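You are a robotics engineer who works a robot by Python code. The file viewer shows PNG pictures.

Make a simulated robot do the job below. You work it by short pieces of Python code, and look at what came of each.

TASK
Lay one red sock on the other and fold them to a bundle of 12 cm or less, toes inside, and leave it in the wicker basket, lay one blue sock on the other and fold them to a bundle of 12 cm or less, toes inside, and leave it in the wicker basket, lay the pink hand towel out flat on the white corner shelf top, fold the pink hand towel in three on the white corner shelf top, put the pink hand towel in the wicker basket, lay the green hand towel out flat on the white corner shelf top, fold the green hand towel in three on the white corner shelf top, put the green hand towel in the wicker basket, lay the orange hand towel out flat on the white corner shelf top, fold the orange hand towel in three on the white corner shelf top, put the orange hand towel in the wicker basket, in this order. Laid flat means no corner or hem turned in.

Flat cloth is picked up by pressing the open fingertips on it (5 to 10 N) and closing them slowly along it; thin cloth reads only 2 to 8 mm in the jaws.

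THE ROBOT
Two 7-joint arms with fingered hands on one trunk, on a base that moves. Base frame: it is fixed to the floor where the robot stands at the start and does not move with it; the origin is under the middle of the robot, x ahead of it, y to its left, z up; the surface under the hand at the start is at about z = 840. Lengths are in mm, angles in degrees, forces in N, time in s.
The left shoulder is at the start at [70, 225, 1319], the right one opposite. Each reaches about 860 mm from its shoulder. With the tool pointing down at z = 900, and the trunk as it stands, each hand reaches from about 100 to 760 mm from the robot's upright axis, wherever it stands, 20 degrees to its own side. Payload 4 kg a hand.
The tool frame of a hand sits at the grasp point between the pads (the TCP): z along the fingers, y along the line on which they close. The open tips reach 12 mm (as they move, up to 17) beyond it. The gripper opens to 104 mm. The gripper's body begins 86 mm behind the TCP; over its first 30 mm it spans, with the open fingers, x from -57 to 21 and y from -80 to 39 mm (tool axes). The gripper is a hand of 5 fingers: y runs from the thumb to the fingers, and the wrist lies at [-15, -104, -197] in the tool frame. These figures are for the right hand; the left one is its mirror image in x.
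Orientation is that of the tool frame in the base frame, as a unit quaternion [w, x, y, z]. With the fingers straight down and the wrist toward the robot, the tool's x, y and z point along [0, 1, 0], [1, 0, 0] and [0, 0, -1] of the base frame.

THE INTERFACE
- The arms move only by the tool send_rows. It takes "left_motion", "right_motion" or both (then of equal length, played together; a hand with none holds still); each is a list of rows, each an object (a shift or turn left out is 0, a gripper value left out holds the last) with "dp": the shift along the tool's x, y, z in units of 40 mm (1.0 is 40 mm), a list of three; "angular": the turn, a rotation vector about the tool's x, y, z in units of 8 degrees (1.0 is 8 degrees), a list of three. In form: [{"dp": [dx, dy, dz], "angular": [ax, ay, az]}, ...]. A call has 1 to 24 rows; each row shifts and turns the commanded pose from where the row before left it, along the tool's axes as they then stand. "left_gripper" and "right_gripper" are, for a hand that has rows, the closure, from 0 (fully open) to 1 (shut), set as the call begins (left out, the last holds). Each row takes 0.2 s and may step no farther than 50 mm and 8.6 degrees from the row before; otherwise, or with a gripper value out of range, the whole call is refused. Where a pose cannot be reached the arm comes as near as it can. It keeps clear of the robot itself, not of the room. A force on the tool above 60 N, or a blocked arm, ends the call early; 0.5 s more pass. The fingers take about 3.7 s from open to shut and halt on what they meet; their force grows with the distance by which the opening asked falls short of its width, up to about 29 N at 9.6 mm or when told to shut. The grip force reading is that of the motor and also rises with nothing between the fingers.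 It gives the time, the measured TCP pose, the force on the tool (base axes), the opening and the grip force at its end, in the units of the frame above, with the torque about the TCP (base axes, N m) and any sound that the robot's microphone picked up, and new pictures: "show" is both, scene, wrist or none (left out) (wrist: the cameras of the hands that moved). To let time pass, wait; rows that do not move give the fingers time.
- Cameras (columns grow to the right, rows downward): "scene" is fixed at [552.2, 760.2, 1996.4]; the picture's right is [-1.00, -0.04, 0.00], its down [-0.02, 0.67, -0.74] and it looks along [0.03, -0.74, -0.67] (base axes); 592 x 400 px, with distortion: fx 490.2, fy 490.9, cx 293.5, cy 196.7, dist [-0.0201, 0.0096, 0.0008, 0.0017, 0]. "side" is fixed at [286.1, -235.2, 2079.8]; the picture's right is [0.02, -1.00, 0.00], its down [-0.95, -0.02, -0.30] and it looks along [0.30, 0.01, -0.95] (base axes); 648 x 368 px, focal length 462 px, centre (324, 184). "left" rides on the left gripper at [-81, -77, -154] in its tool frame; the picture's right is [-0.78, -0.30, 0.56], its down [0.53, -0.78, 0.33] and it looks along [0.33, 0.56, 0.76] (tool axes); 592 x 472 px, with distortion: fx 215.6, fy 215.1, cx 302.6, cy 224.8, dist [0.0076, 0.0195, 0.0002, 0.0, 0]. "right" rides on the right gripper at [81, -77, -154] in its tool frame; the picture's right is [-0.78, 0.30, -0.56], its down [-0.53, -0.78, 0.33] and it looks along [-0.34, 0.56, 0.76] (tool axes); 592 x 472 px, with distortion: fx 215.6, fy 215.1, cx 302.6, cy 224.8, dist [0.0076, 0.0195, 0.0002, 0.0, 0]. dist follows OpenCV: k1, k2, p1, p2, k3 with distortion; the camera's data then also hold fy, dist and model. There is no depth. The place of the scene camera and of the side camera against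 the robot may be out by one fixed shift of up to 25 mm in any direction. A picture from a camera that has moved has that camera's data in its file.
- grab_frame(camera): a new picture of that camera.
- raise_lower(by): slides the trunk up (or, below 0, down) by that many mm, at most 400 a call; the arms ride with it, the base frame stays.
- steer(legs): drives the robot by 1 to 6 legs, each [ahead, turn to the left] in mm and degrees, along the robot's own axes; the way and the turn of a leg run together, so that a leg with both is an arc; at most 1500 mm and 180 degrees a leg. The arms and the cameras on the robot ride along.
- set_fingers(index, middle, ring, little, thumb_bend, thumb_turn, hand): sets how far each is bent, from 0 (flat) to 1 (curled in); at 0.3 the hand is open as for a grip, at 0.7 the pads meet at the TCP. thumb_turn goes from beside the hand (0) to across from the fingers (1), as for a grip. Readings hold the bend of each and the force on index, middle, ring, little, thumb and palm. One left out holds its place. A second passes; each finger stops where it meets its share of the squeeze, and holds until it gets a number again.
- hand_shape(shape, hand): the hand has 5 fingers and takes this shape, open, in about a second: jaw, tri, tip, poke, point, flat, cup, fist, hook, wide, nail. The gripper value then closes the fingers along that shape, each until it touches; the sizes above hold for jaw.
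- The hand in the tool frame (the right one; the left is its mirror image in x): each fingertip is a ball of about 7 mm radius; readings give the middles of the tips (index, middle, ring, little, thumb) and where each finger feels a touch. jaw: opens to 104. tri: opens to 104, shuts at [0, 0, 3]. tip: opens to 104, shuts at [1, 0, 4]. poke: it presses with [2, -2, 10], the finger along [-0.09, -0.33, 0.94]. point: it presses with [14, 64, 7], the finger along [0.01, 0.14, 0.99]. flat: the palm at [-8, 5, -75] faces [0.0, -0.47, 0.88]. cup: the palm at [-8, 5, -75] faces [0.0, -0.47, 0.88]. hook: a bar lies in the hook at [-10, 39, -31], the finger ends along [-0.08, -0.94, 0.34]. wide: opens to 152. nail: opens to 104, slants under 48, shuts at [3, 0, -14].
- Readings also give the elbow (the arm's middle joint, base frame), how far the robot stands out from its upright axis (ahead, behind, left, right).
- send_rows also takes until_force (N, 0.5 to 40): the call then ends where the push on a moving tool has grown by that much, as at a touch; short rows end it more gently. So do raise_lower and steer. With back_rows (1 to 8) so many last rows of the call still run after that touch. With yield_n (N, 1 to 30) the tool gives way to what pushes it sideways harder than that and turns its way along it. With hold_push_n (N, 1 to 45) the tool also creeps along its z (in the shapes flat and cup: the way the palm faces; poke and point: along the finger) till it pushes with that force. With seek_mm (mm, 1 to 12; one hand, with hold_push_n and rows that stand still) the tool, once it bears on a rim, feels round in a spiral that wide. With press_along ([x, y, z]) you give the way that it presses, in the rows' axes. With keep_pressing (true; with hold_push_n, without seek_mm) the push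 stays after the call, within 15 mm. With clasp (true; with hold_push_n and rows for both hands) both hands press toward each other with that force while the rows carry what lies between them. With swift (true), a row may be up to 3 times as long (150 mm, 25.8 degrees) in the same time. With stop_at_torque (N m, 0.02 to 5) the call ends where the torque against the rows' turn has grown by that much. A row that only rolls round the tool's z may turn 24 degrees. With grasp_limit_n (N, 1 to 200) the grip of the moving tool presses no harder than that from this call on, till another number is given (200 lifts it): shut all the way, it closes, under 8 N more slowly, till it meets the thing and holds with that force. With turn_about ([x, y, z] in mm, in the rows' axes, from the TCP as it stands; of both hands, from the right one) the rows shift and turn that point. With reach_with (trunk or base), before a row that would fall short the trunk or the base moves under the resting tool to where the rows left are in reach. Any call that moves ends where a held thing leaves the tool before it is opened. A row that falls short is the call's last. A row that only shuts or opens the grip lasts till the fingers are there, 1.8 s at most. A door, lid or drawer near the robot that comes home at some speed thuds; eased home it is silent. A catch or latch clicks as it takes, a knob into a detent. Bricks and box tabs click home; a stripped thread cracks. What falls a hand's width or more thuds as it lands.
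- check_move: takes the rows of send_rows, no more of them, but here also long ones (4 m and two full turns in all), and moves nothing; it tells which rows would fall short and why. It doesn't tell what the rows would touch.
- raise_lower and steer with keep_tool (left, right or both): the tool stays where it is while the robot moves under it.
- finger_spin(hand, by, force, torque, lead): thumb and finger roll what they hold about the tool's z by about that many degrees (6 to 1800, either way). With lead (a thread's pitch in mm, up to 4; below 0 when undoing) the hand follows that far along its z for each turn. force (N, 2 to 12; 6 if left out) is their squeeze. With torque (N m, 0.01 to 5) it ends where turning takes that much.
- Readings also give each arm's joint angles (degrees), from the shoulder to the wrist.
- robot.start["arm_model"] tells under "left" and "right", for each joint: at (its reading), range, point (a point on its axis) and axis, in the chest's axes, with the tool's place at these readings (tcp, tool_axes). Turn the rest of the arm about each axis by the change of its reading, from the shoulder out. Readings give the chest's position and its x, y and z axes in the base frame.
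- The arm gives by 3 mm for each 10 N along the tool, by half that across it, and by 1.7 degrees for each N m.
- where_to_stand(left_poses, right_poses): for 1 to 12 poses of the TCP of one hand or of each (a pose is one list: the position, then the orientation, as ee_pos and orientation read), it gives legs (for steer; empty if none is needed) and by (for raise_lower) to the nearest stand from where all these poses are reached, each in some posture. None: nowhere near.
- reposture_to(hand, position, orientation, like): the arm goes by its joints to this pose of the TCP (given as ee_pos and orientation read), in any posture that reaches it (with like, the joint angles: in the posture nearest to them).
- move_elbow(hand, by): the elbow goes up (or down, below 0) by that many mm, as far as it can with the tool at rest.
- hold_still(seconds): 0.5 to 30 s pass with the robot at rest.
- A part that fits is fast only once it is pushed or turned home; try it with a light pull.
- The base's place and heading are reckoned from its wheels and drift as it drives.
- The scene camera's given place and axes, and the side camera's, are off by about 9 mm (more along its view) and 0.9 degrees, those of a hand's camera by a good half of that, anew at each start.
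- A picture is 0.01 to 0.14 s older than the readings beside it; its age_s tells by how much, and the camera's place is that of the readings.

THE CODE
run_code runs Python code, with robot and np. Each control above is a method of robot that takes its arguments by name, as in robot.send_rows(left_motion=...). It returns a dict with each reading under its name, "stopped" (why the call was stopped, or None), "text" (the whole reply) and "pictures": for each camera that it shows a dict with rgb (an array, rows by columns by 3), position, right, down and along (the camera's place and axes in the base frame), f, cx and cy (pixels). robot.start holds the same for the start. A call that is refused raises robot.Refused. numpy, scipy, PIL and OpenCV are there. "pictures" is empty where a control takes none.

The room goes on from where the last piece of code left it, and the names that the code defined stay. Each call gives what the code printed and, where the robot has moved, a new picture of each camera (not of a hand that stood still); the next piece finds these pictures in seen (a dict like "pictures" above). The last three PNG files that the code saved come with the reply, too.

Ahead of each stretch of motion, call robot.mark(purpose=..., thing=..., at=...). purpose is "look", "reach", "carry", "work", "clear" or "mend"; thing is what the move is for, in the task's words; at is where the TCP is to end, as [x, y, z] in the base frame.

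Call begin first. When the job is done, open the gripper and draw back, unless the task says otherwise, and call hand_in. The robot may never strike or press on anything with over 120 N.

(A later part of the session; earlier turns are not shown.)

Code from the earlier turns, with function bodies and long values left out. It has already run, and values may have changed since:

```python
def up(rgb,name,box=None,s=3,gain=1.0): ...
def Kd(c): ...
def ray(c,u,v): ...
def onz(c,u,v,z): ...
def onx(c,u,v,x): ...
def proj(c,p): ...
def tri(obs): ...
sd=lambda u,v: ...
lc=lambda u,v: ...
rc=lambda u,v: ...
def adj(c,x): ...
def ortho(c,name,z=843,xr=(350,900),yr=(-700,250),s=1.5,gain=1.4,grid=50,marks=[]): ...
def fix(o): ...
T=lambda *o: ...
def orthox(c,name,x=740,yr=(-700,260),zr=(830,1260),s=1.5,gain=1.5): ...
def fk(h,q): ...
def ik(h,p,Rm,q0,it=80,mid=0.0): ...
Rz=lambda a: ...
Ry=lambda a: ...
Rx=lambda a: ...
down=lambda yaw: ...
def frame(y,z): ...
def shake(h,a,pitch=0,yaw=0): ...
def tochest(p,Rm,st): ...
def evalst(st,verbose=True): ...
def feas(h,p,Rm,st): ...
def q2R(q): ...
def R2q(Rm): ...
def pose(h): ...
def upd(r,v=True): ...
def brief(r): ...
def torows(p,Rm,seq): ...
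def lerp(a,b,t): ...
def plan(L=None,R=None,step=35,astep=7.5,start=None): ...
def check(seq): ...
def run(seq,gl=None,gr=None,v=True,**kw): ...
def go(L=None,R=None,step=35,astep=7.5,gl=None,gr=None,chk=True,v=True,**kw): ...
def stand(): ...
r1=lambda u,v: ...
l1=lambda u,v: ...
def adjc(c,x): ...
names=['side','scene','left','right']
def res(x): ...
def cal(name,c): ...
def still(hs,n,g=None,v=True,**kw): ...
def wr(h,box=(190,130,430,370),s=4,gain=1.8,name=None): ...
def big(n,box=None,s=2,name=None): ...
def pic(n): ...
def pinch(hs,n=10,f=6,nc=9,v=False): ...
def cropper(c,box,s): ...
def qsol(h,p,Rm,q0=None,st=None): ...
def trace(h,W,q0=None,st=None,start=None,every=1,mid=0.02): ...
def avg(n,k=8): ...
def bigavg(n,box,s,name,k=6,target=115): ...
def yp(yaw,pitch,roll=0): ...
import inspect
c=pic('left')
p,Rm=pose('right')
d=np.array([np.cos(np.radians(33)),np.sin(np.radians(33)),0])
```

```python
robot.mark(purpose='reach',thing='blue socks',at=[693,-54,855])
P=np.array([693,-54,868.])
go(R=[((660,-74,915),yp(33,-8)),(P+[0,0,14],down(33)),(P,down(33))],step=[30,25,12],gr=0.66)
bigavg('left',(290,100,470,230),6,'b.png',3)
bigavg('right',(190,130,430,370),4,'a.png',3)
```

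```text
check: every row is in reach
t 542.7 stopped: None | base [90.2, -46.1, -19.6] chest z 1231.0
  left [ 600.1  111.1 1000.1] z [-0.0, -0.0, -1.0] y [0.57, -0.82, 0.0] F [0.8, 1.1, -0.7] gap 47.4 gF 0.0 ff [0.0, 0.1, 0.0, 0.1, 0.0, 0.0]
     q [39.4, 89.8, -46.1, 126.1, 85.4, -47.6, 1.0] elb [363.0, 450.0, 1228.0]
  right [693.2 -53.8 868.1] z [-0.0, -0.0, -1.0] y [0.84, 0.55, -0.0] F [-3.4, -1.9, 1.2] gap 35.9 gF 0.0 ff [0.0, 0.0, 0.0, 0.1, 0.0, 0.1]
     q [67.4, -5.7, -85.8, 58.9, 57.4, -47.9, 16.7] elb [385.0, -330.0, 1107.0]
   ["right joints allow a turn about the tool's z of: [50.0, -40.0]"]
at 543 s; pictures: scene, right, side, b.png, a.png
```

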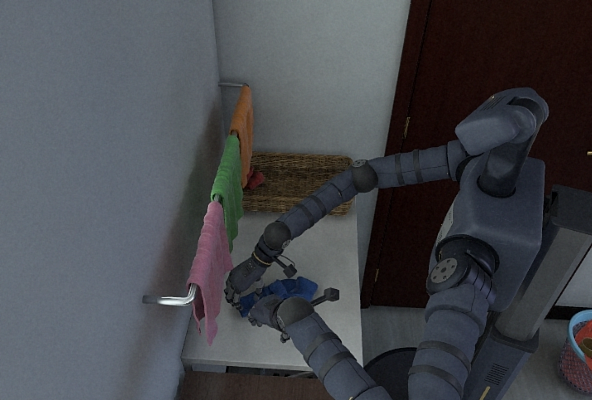

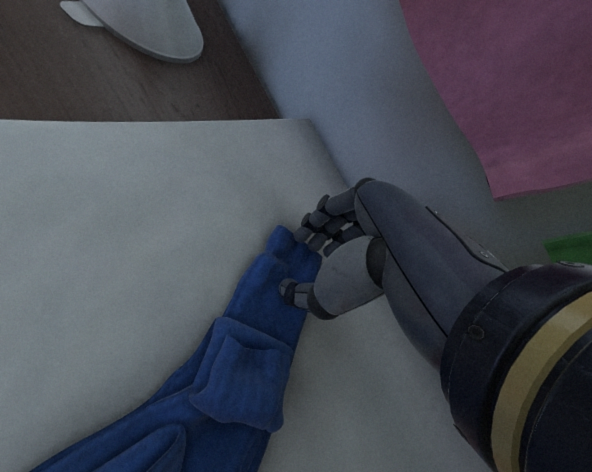

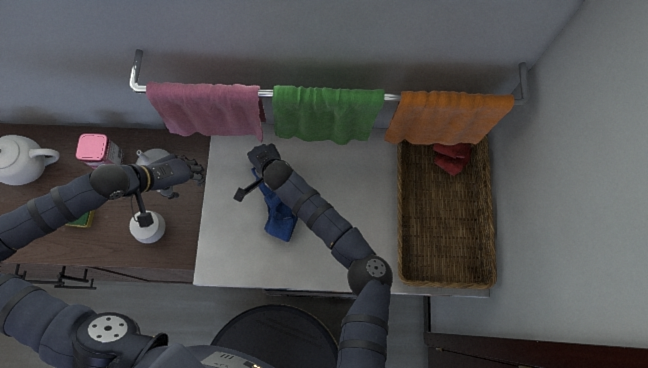

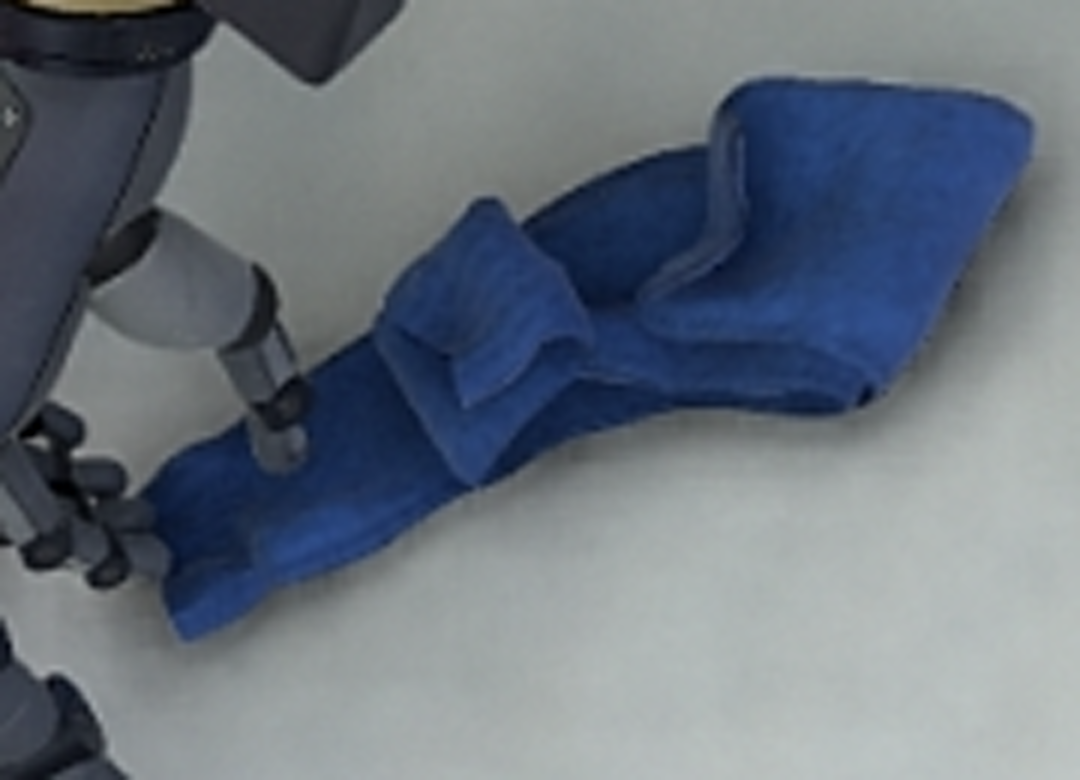

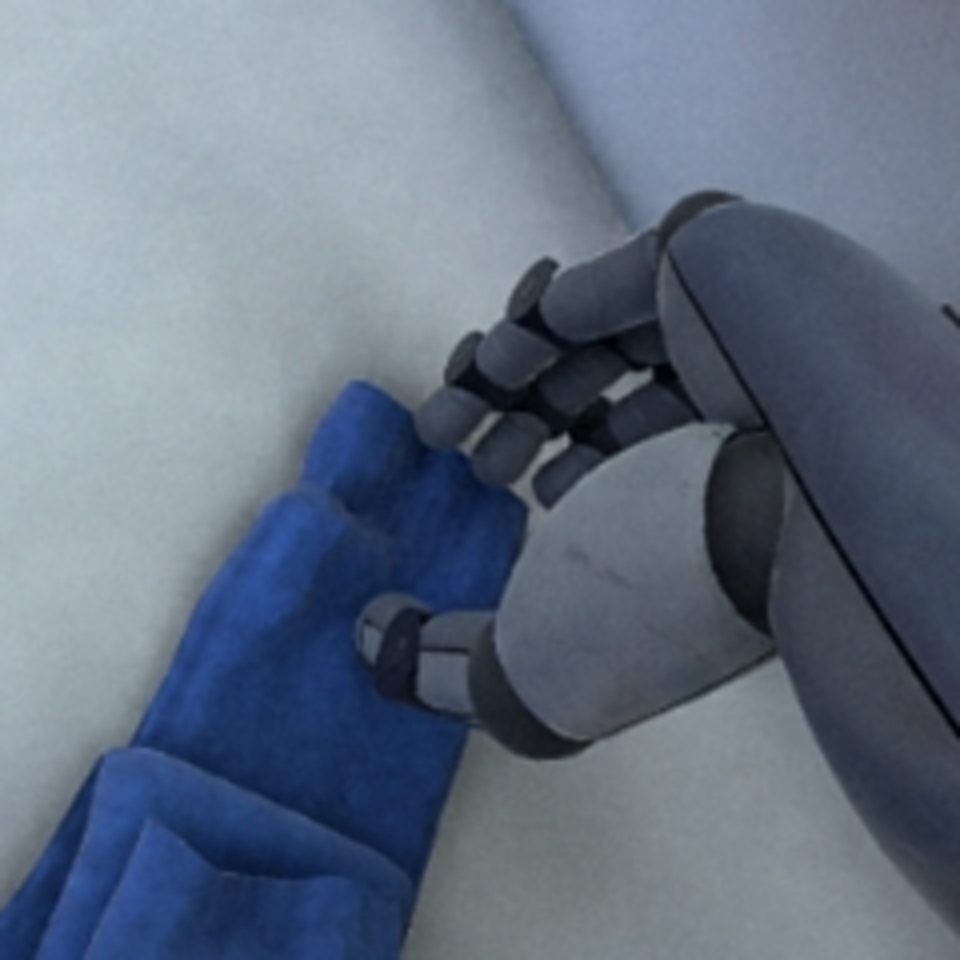

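```python
c=pic('right')
for u,v in [(352,382),(525,505),(105,755),(415,880)]:
    print(onz(c,190+u/4,130+v/4,847))
robot.mark(purpose='work',thing='blue socks',at=[505,-95,880])
pinch(['right'],n=8,f=7,nc=9)
p,Rm=pose('right');print(p)
d=np.array([np.cos(np.radians(33)),np.sin(np.radians(33)),0])
go(R=[(p-3*d+[0,0,14],Rm),(p-14*d+[0,0,42],yp(33,-8))],step=12,gr=1.0)
bigavg('left',(290,100,470,230),6,'b.png',3)
bigavg('right',(190,130,430,370),4,'a.png',3)
```

```text
[705.4 -19.4 847. ]
[734.9 -69.2 847. ]
[619.5 -60.7 847. ]
[ 658.8 -118.7  847. ]
pressed [([693.2, -53.3, 852.5], [-2.2, -1.7, 6.8])]
shut [([7.3, 4.7, 4.8], [-12.7, 3.5, 3.9], [-0.8, -7.1, 3.3])]
[693.2 -53.6 853. ]
check: every row is in reach
t 551.3 stopped: None | base [90.2, -46.1, -19.6] chest z 1231.0
  left [ 599.8  110.6 1000.5] z [-0.0, -0.0, -1.0] y [0.57, -0.82, -0.0] F [1.6, -0.2, 0.3] gap 47.4 gF 0.0 ff [0.0, 0.0, 0.1, 0.0, 0.1, 0.0]
     q [39.4, 89.8, -46.1, 126.0, 85.4, -47.6, 1.0] elb [363.0, 450.0, 1228.0]
  right [681.  -62.  891.3] z [0.11, 0.07, -0.99] y [0.83, 0.54, 0.13] F [-2.3, -1.6, -1.6] gap 0.0 gF 29.3 ff [0.0, 0.1, 0.0, 0.0, 0.0, 0.0]
     q [65.7, 2.1, -84.3, 72.9, 47.9, -45.3, 25.3] elb [370.0, -372.0, 1097.0]
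   ["right joints allow a turn about the tool's z of: [70.0, -60.0]"]
at 552 s; pictures: scene, right, side, b.png, a.png
```

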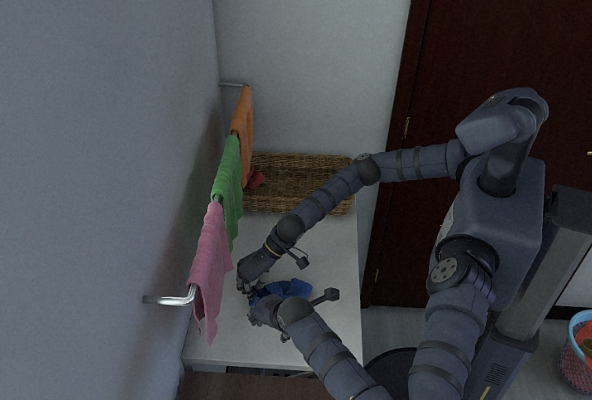

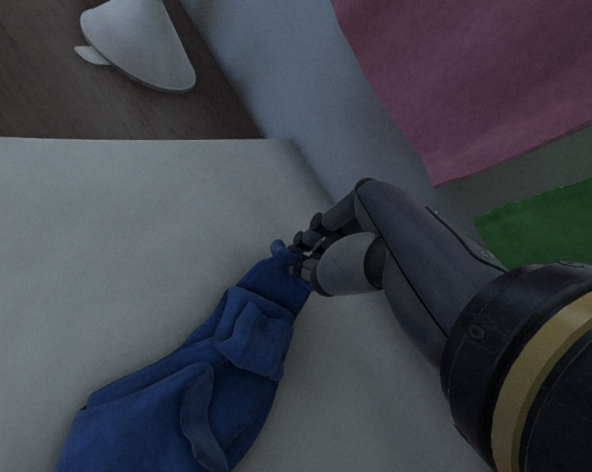

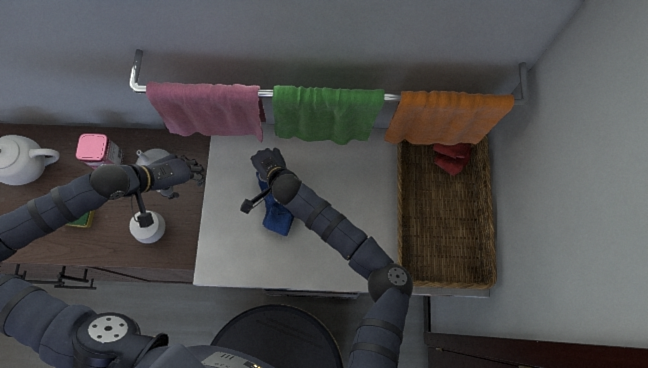

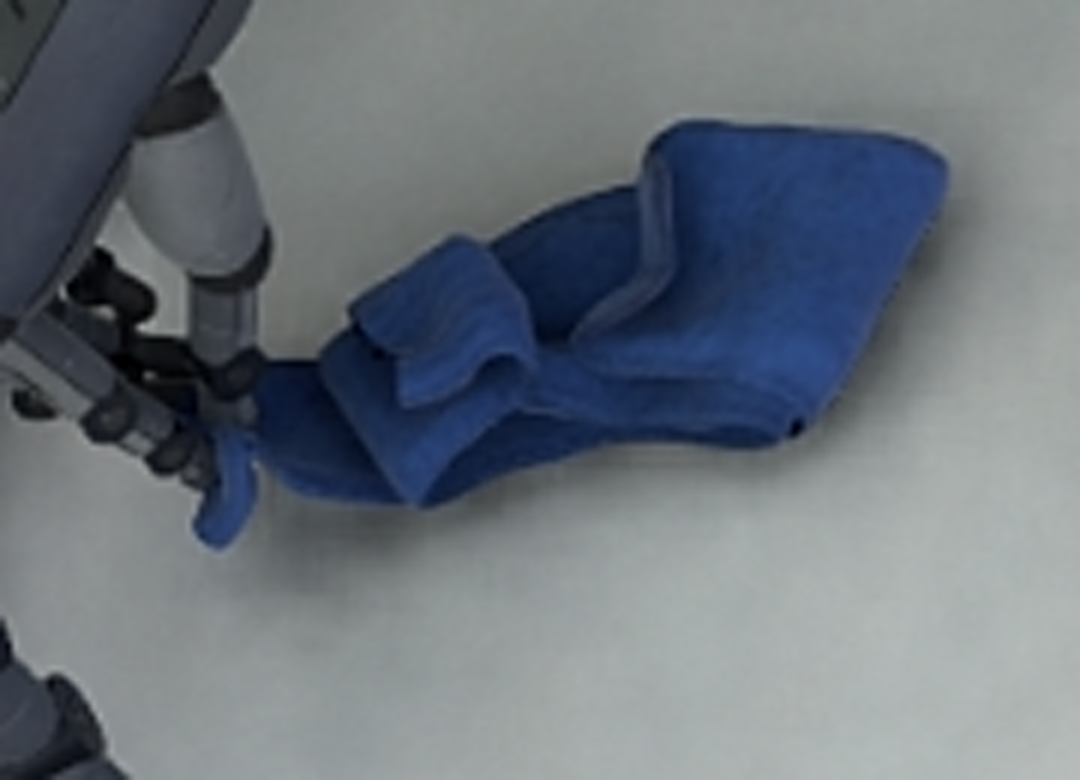

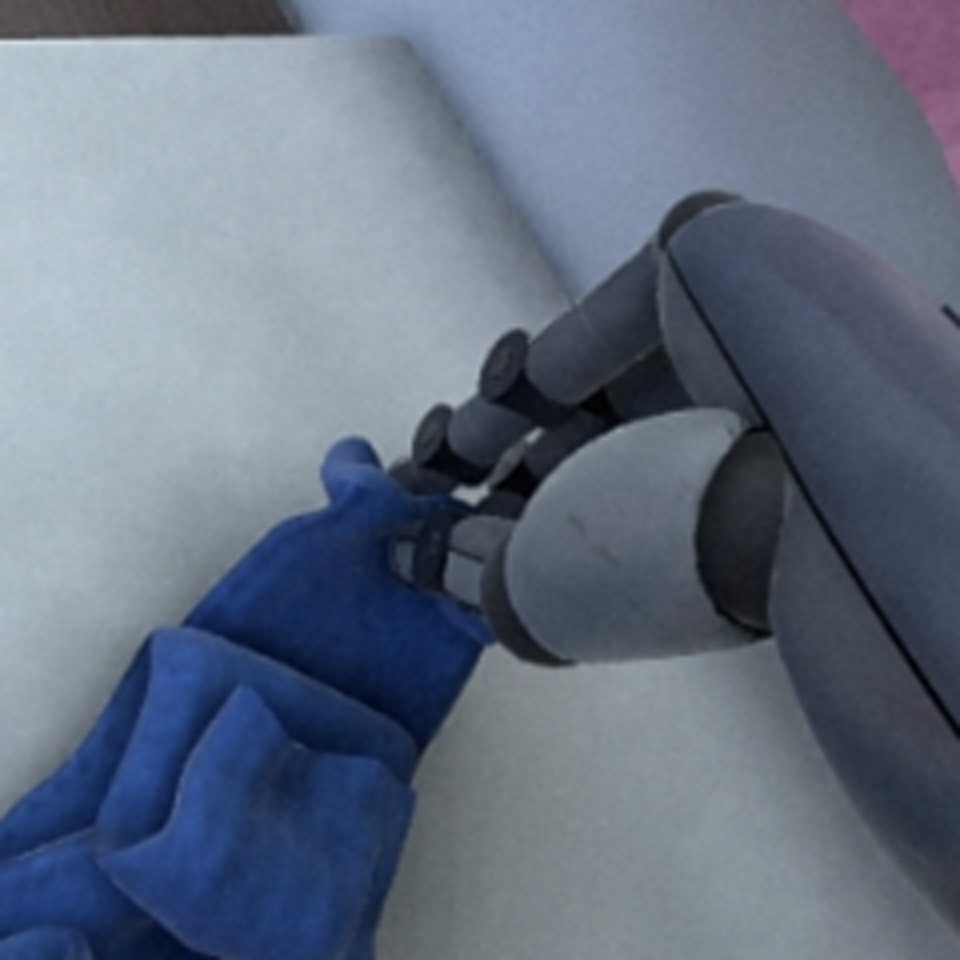

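```python
c=pic('left')
for u,v in [(945,165),(805,425),(660,135)]:
    print(onz(c,290+u/6,100+v/6,852))
S=np.array([587,-111,848.])
def dv(a): return np.array([np.cos(np.radians(a)),np.sin(np.radians(a)),0])
Z=np.array([0,0,1.])
W=[(S+79*dv(31)+84*Z,yp(28,-18)),(S+38*dv(28)+110*Z,yp(16,-28)),(S-8*dv(-15)+112*Z,yp(0,-37))]
go(R=W,step=16,gr=1.0)
bigavg('left',(290,80,470,230),6,'b.png',3)
bigavg('right',(150,150,430,430),3,'a.png',3)
```

```text
[ 514.5 -123.2  852. ]
[539.5 -58.5 852. ]
[ 578.  -154.4  852. ]
check: every row is in reach
t 554.5 stopped: None | base [90.2, -46.1, -19.6] chest z 1231.8
  left [ 599.6  111.  1000.3] z [-0.0, -0.0, -1.0] y [0.57, -0.82, 0.0] F [2.4, 0.6, 0.0] gap 47.4 gF 0.2 ff [0.0, 0.0, 0.1, 0.1, 0.1, 0.0]
     q [39.3, 89.8, -46.2, 126.0, 85.3, -47.5, 1.0] elb [363.0, 450.0, 1228.0]
  right [ 578.7 -108.8  959.9] z [0.61, 0.01, -0.79] y [0.79, -0.0, 0.61] F [-0.3, -2.8, -2.2] gap 0.0 gF 28.9 ff [0.0, 0.0, 0.0, 0.1, 0.0, 0.1]
     q [40.0, 13.9, -79.2, 115.4, -25.3, -76.1, 69.7] elb [263.0, -406.0, 985.0]
   ["right joints allow a turn about the tool's z of: [50.0, -110.0]"]
at 555 s; pictures: scene, right, side, b.png, a.png
```

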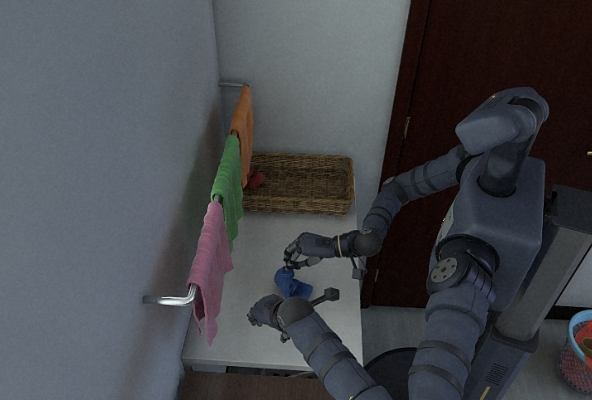

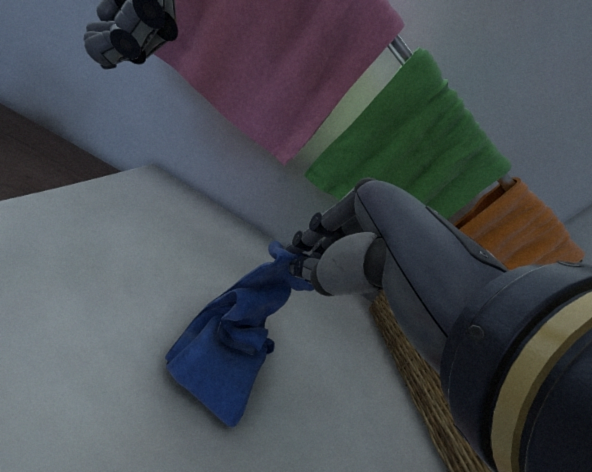

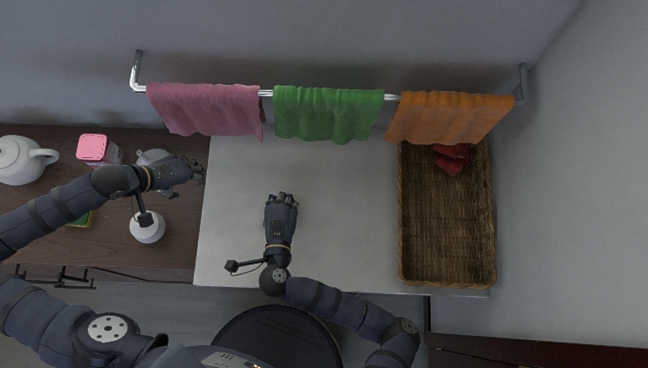

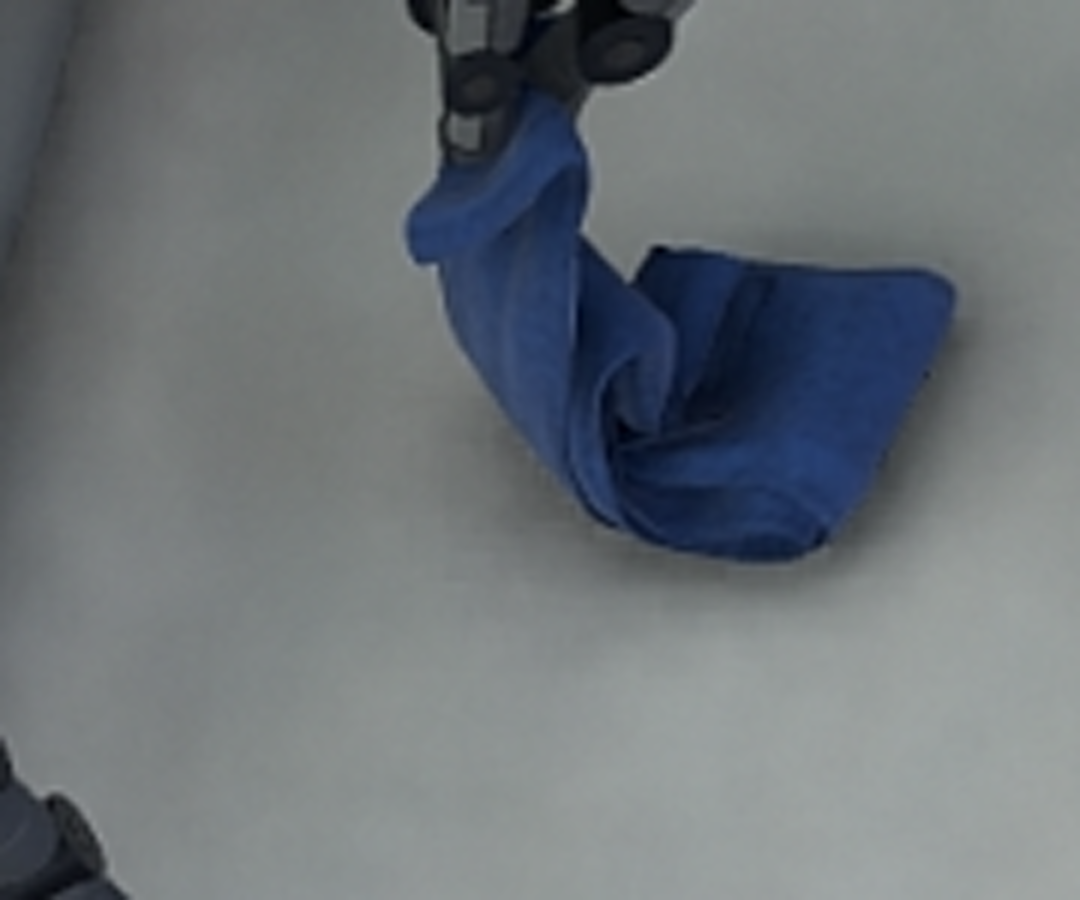

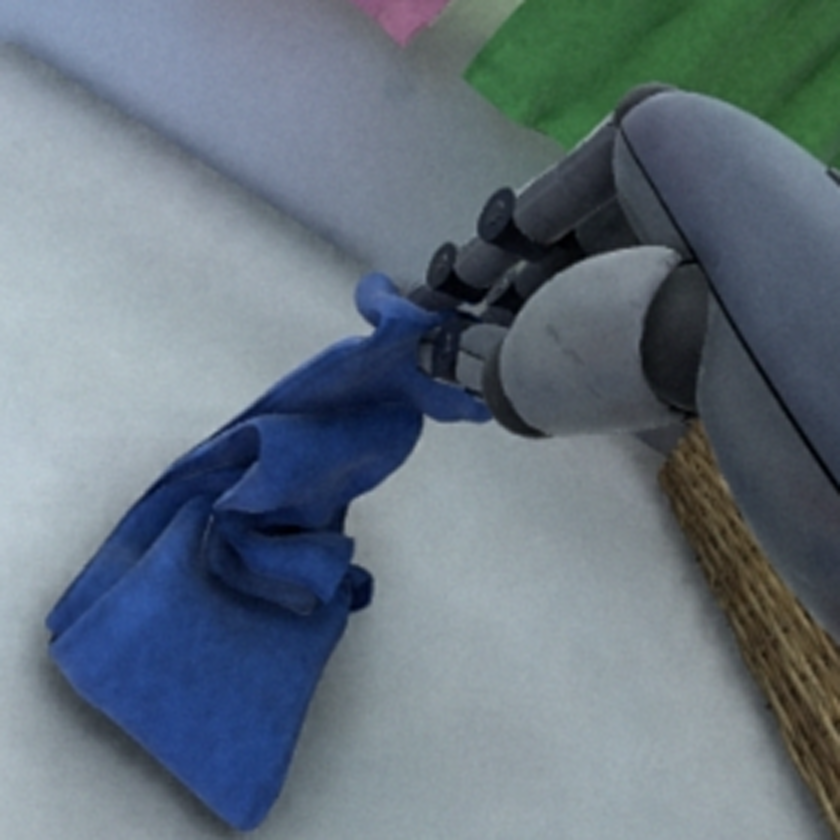

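```python
c=pic('left')
for u,v in [(955,290),(830,540)]:
    print(onz(c,290+u/6,80+v/6,852))
W=[((552,-101,942),yp(-12,-42)),((532,-93,912),yp(-19,-46)),((524,-90,893),yp(-20,-47))]
go(R=W,step=12,gr=1.0)
bigavg('left',(330,80,510,230),6,'b.png',3)
bigavg('right',(150,150,430,430),3,'a.png',3)
```

```text
[ 512.6 -121.1  852. ]
[534.6 -58.9 852. ]
check: every row is in reach
t 557.7 stopped: None | base [90.2, -46.1, -19.6] chest z 1230.8
  left [599.9 110.8 999.9] z [-0.0, -0.0, -1.0] y [0.57, -0.82, -0.0] F [2.5, 1.3, 0.5] gap 47.4 gF 0.0 ff [0.0, 0.1, 0.0, 0.1, 0.1, 0.1]
     q [39.4, 89.8, -46.1, 126.1, 85.4, -47.6, 1.0] elb [363.0, 450.0, 1228.0]
  right [524.2 -90.  892.9] z [0.68, -0.25, -0.68] y [0.65, -0.23, 0.73] F [1.9, -0.9, -1.7] gap 0.0 gF 29.1 ff [0.1, 0.1, 0.0, 0.0, 0.1, 0.1]
     q [27.2, 3.1, -90.9, 100.5, -57.0, -95.2, 83.8] elb [226.0, -327.0, 937.0]
   ["right joints allow a turn about the tool's z of: [20.0, -200.0]"]
at 558 s; pictures: scene, right, side, b.png, a.png
```

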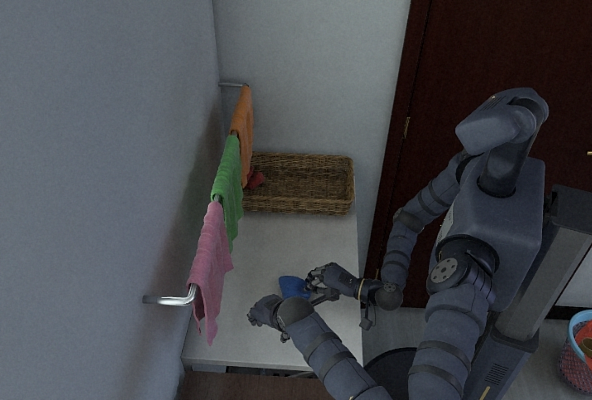

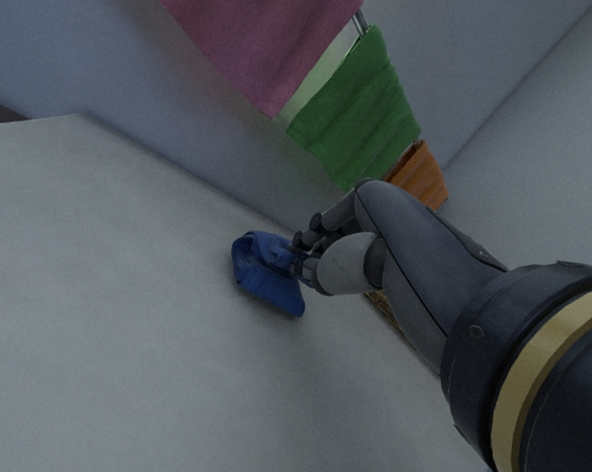

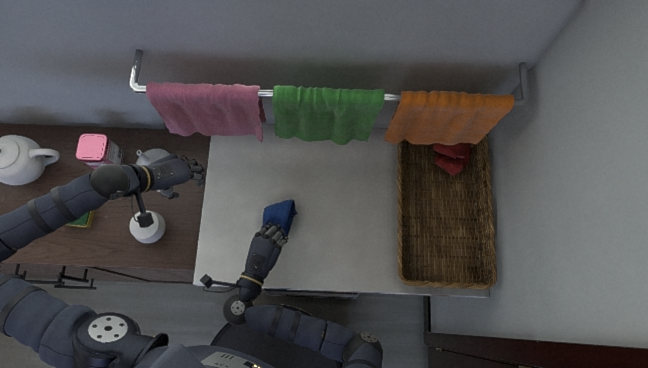

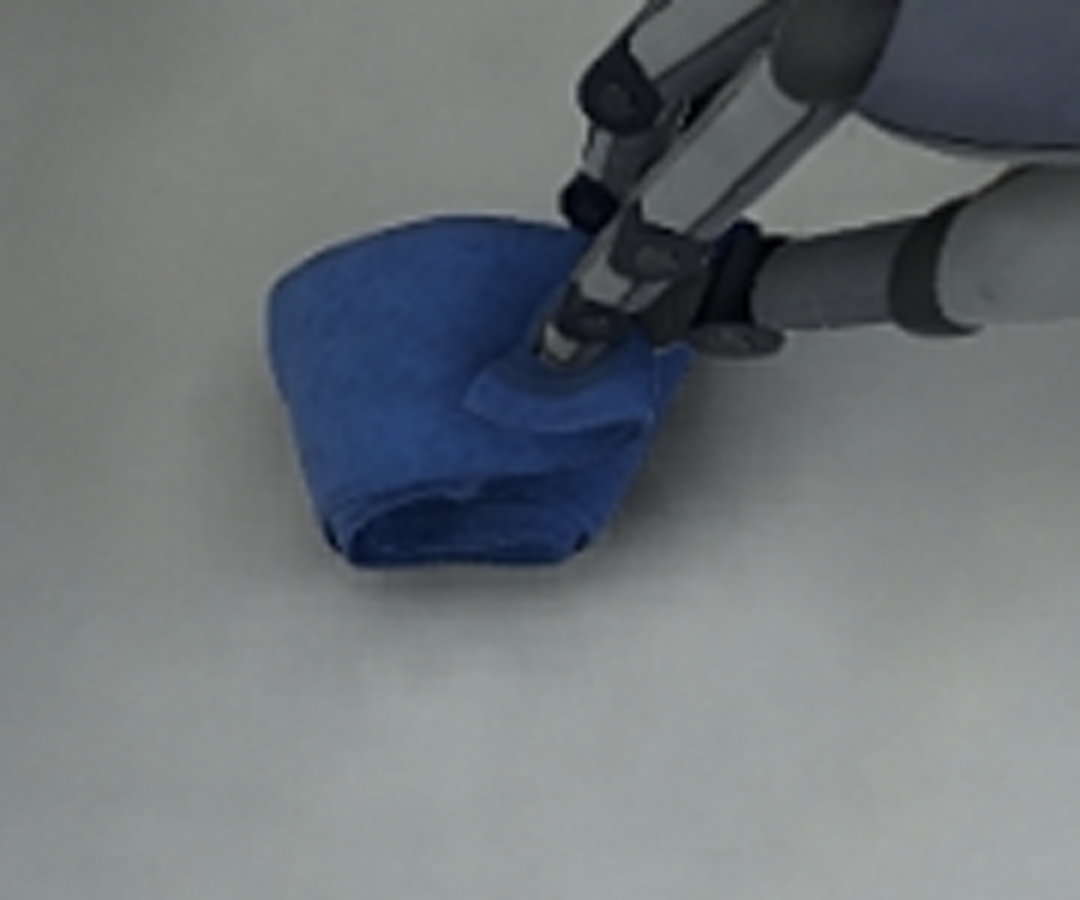

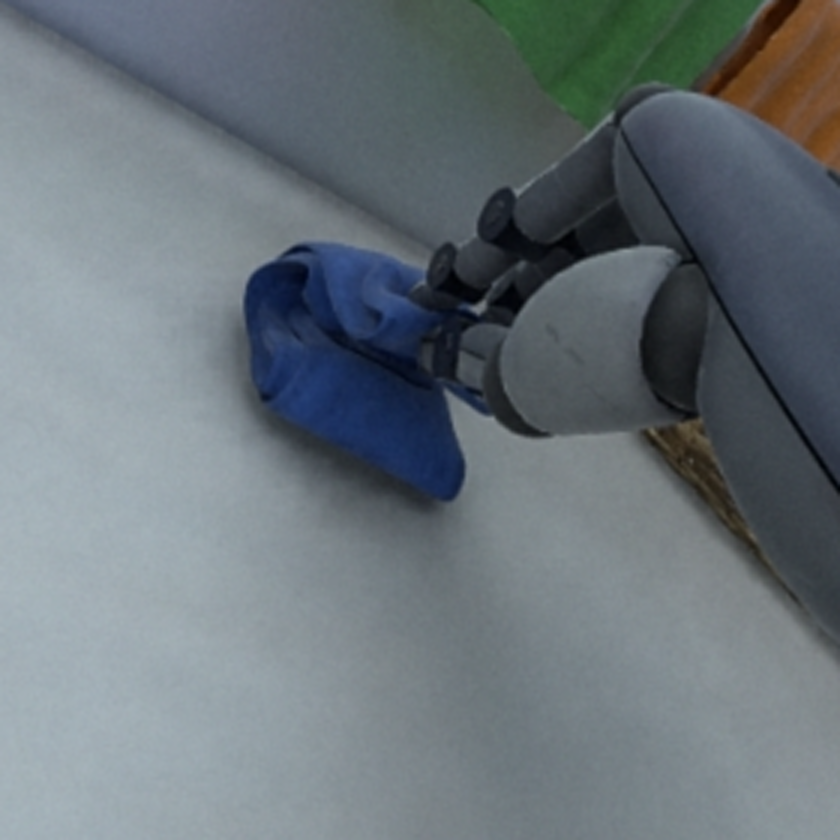

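```python
go(R=[((518,-88,880),yp(-20,-47))],step=8,gr=1.0,v=False)
still(['right'],6,0.6,v=False)
robot.mark(purpose='reach',thing='blue sock bundle',at=[497,-80,885])
go(R=[((497,-80,888),yp(-20,-38))],step=8,gr=0.46)
bigavg('left',(330,80,510,230),6,'b.png',3)
bigavg('right',(150,150,430,430),3,'a.png',3)
bigavg('side',(230,180,330,270),9,'c.png',5)
```

```text
check: every row is in reach
Traceback (most recent call last):
  File "code130", line 2, in <module>
    still(['right'],6,0.6,v=False)
    ~~~~~^^^^^^^^^^^^^^^^^^^^^^^^^
  File "code15", line 8, in still
    return upd(robot.send_rows(**a),v)
               ~~~~~~~~~~~~~~~^^^^^
Refused: a row must be an object with the names that the interface gives
at 559 s; pictures: scene, right, side
```

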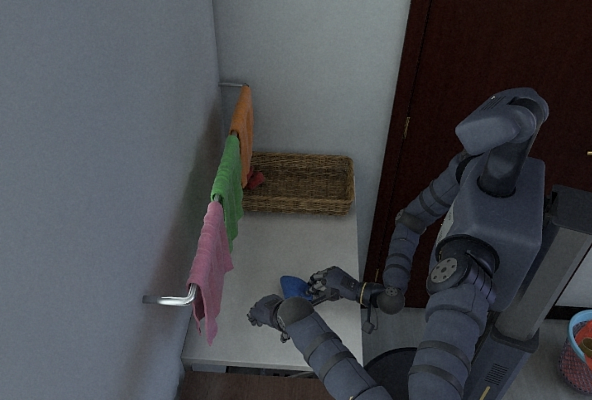

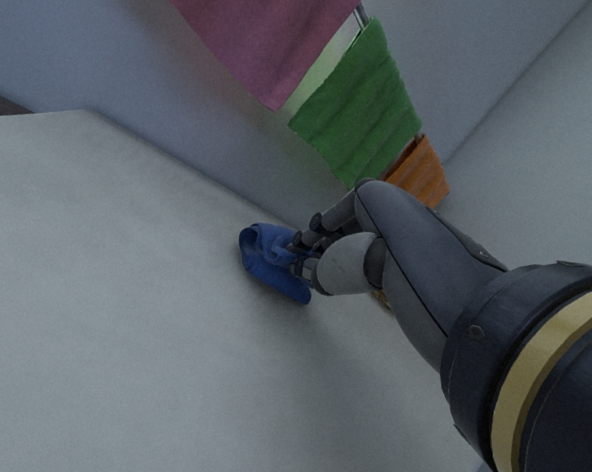

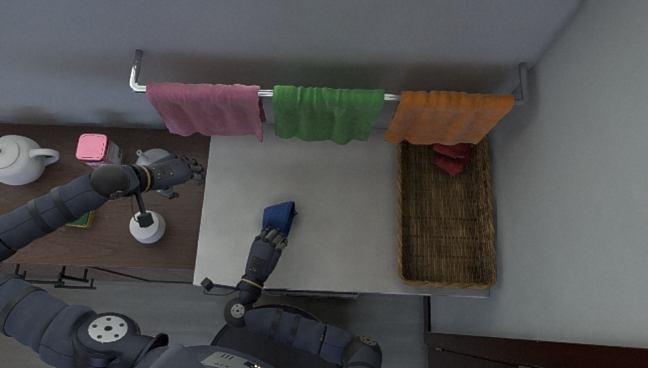

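```python
import types
for n,f in list(globals().items()):
    if isinstance(f,types.FunctionType):
        def names(co):
            s=set(co.co_names)
            for k in co.co_consts:
                if isinstance(k,types.CodeType): s|=names(k)
            return s
        g=[x for x in names(f.__code__) if x in globals() and not isinstance(globals()[x],(types.FunctionType,types.ModuleType)) and x not in('robot',)]
        if g: print(n,g)
```

```text
sd ['S']
lc ['L0']
rc ['R0']
adj ['Rot']
res ['OBS', 'keys', 'CN']
cal ['CAL2']
fix ['L0', 'S', 'C', 'R0']
fk ['Rot', 'AM']
ik ['Rot', 'AM']
Rz ['Rot']
Ry ['Rot']
Rx ['Rot']
down ['D0']
evalst ['KR', 'KL', 'AM']
q2R ['Rot']
R2q ['Rot']
pose ['ST']
upd ['ST']
brief ['ST']
torows ['Rot']
lerp ['Rot']
plan ['Rot']
stand ['ST']
r1 ['R1']
l1 ['L1']
adjc ['Rot']
f ['Rot', 'AM']
still ['Z']
pinch ['ST']
qsol ['ST']
trace ['ST']
at 559 s; pictures: none, as the robot has not moved
```

```python
Z={'dp':[0,0,0],'angular':[0,0,0]}
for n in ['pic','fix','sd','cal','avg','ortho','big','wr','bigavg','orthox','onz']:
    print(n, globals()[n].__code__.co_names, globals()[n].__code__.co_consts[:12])
for n in ['side','scene']:
    c=pic(n); print(n,{k:(v if k!='rgb' else v.shape) for k,v in c.items()})
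```

```text
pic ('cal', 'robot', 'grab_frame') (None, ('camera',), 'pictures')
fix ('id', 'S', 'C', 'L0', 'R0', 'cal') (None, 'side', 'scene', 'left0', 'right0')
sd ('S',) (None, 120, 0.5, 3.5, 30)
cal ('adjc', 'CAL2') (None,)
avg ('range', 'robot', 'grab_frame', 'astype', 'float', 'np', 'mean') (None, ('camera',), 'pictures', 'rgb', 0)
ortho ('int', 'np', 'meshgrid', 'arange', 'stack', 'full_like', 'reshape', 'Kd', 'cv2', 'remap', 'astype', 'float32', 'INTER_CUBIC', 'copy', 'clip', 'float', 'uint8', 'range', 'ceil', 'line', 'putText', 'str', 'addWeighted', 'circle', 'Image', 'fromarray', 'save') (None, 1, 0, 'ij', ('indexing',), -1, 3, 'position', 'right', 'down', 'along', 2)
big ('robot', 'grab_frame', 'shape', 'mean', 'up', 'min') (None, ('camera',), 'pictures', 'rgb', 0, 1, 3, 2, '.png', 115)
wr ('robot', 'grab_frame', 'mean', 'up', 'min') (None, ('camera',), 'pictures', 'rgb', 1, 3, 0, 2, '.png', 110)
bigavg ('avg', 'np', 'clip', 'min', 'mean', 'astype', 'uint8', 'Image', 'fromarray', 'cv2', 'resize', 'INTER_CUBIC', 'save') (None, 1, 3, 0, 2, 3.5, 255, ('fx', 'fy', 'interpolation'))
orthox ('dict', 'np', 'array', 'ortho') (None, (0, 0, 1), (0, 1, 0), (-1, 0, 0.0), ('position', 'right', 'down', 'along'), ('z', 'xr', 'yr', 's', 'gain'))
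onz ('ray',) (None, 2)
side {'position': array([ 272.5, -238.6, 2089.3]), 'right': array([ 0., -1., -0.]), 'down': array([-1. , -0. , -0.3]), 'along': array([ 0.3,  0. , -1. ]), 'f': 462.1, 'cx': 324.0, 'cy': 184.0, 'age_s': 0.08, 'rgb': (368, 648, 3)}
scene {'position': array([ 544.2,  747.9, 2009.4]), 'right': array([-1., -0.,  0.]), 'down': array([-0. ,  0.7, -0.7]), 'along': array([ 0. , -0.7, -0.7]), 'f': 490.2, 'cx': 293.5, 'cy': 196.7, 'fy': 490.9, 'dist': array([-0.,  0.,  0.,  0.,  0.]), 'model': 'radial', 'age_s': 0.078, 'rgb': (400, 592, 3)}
at 559 s; pictures: none, as the robot has not moved
```

```python
still(['right'],6,0.6,v=False)
robot.mark(purpose='reach',thing='blue sock bundle',at=[497,-80,885])
go(R=[((497,-80,888),yp(-20,-38))],step=8,gr=0.46)
bigavg('left',(330,80,510,230),6,'b.png',3)
bigavg('right',(150,150,430,430),3,'a.png',3)
bigavg('side',(230,180,330,270),9,'c.png',5)
```

```text
check: every row is in reach
t 562.1 stopped: None | base [90.2, -46.1, -19.6] chest z 1230.8
  left [ 599.9  110.9 1000.2] z [-0.0, -0.0, -1.0] y [0.57, -0.82, 0.0] F [2.4, 1.4, 0.5] gap 47.4 gF 0.1 ff [0.0, 0.0, 0.1, 0.0, 0.1, 0.1]
     q [39.4, 89.8, -46.1, 126.1, 85.4, -47.6, 1.0] elb [363.0, 450.0, 1228.0]
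  right [496.6 -79.6 888.1] z [0.58, -0.21, -0.78] y [0.74, -0.27, 0.62] F [2.4, -3.1, -1.5] gap 55.1 gF 0.1 ff [0.0, 0.0, 0.0, 0.0, 0.0, 0.0]
     q [23.7, 2.3, -88.7, 105.5, -52.3, -97.8, 79.1] elb [211.0, -317.0, 928.0]
   ["right joints allow a turn about the tool's z of: [20.0, -210.0]"]
at 562 s; pictures: scene, right, side, b.png, a.png, c.png
```

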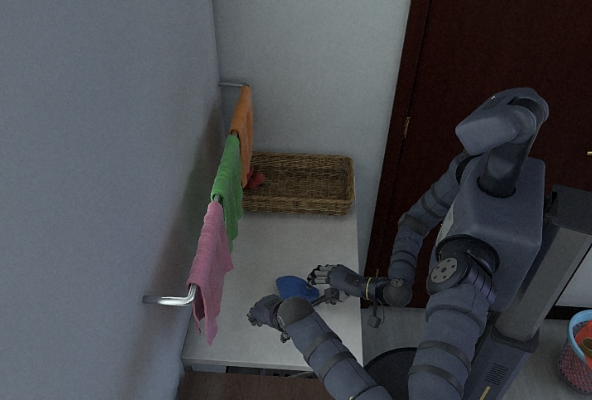

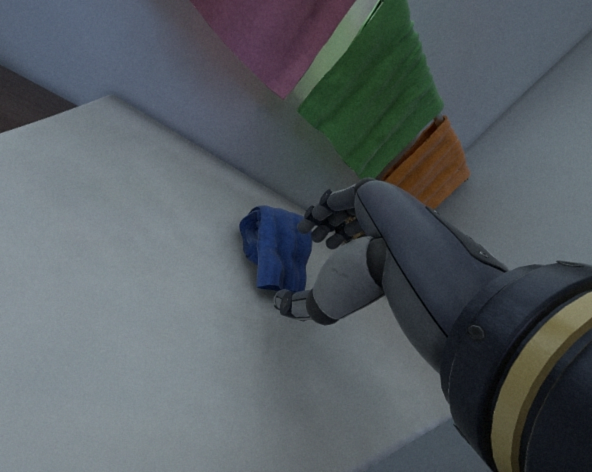

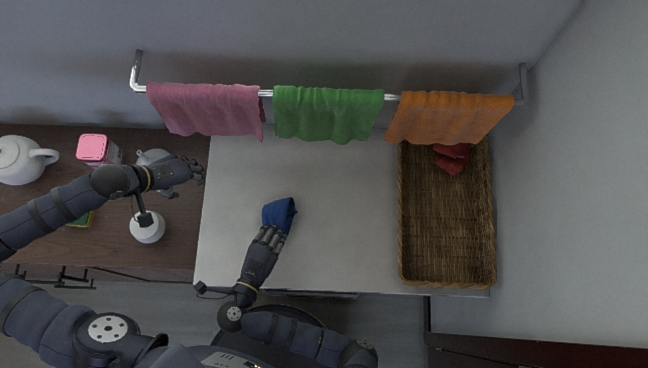

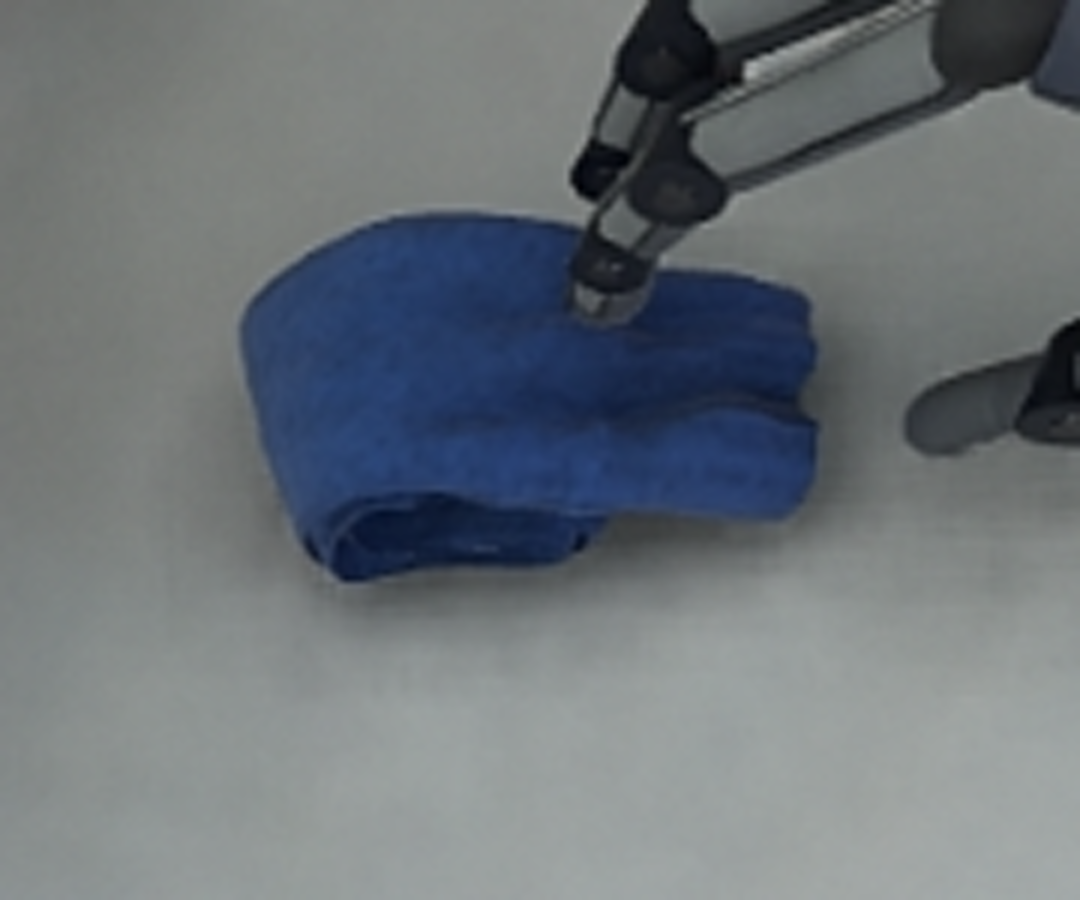

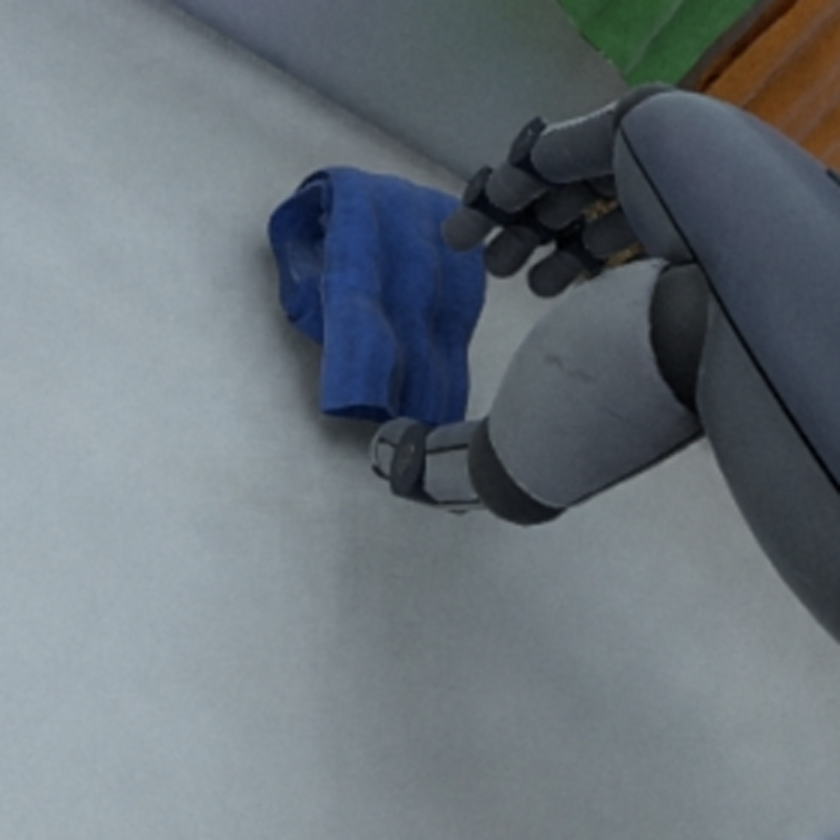

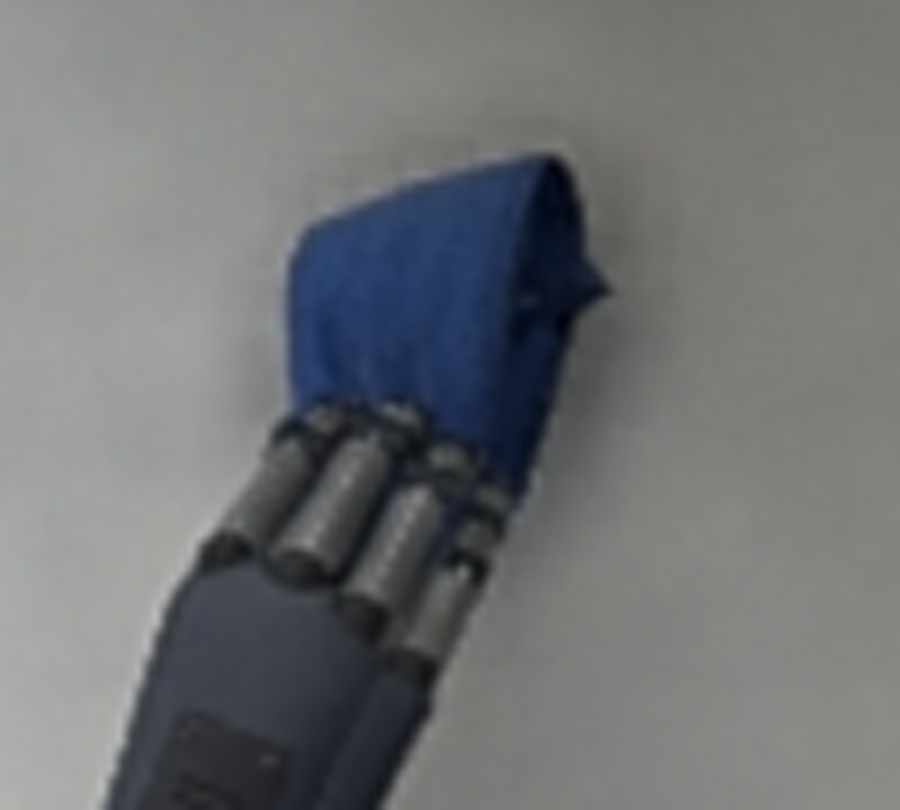

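```python
cl=pic('left');cr=pic('right');cs=pic('side');cc=pic('scene')
Lp=lambda u,v:(cl,330+u/6,80+v/6)
Rp=lambda u,v:(cr,150+u/3,150+v/3)
Sp=lambda u,v:(cs,230+u/9,180+v/9)
print('cuff L',tri([Lp(795,515),Rp(322,412)]))
print('cuff R',tri([Lp(808,300),Rp(465,420)]))
print('spine R',tri([Lp(243,325),Sp(540,155)]))
print('spine L',tri([Lp(320,530),Sp(300,232),Rp(272,220)]))
print('toe L',tri([Lp(583,545),Rp(293,322)]))
print('nub',onz(*Sp(610,293),850),onz(*Sp(610,293),865))
bigavg('scene',(260,260,340,320),10,'a.png',6)
ortho(cl,'b.png',862,(450,650),(-200,0),4.5,2.0,20)
```

```text
cuff L (array([497. , -64.3, 844.7]), [1.4, 1.4])
cuff R (array([ 494.7, -111.9,  856.3]), [2.5, 2.5])
spine R (array([ 619.5, -135.2,  863.8]), [0.3, 0.3])
spine L (array([594.6, -65.7, 852. ]), [5.7, 4.5, 4.7])
toe L (array([536.7, -64.2, 843.6]), [1.0, 1.0])
nub [ 579.5 -157.4  850. ] [ 575.8 -158.4  865. ]
at 562 s; pictures: a.png, b.png
```

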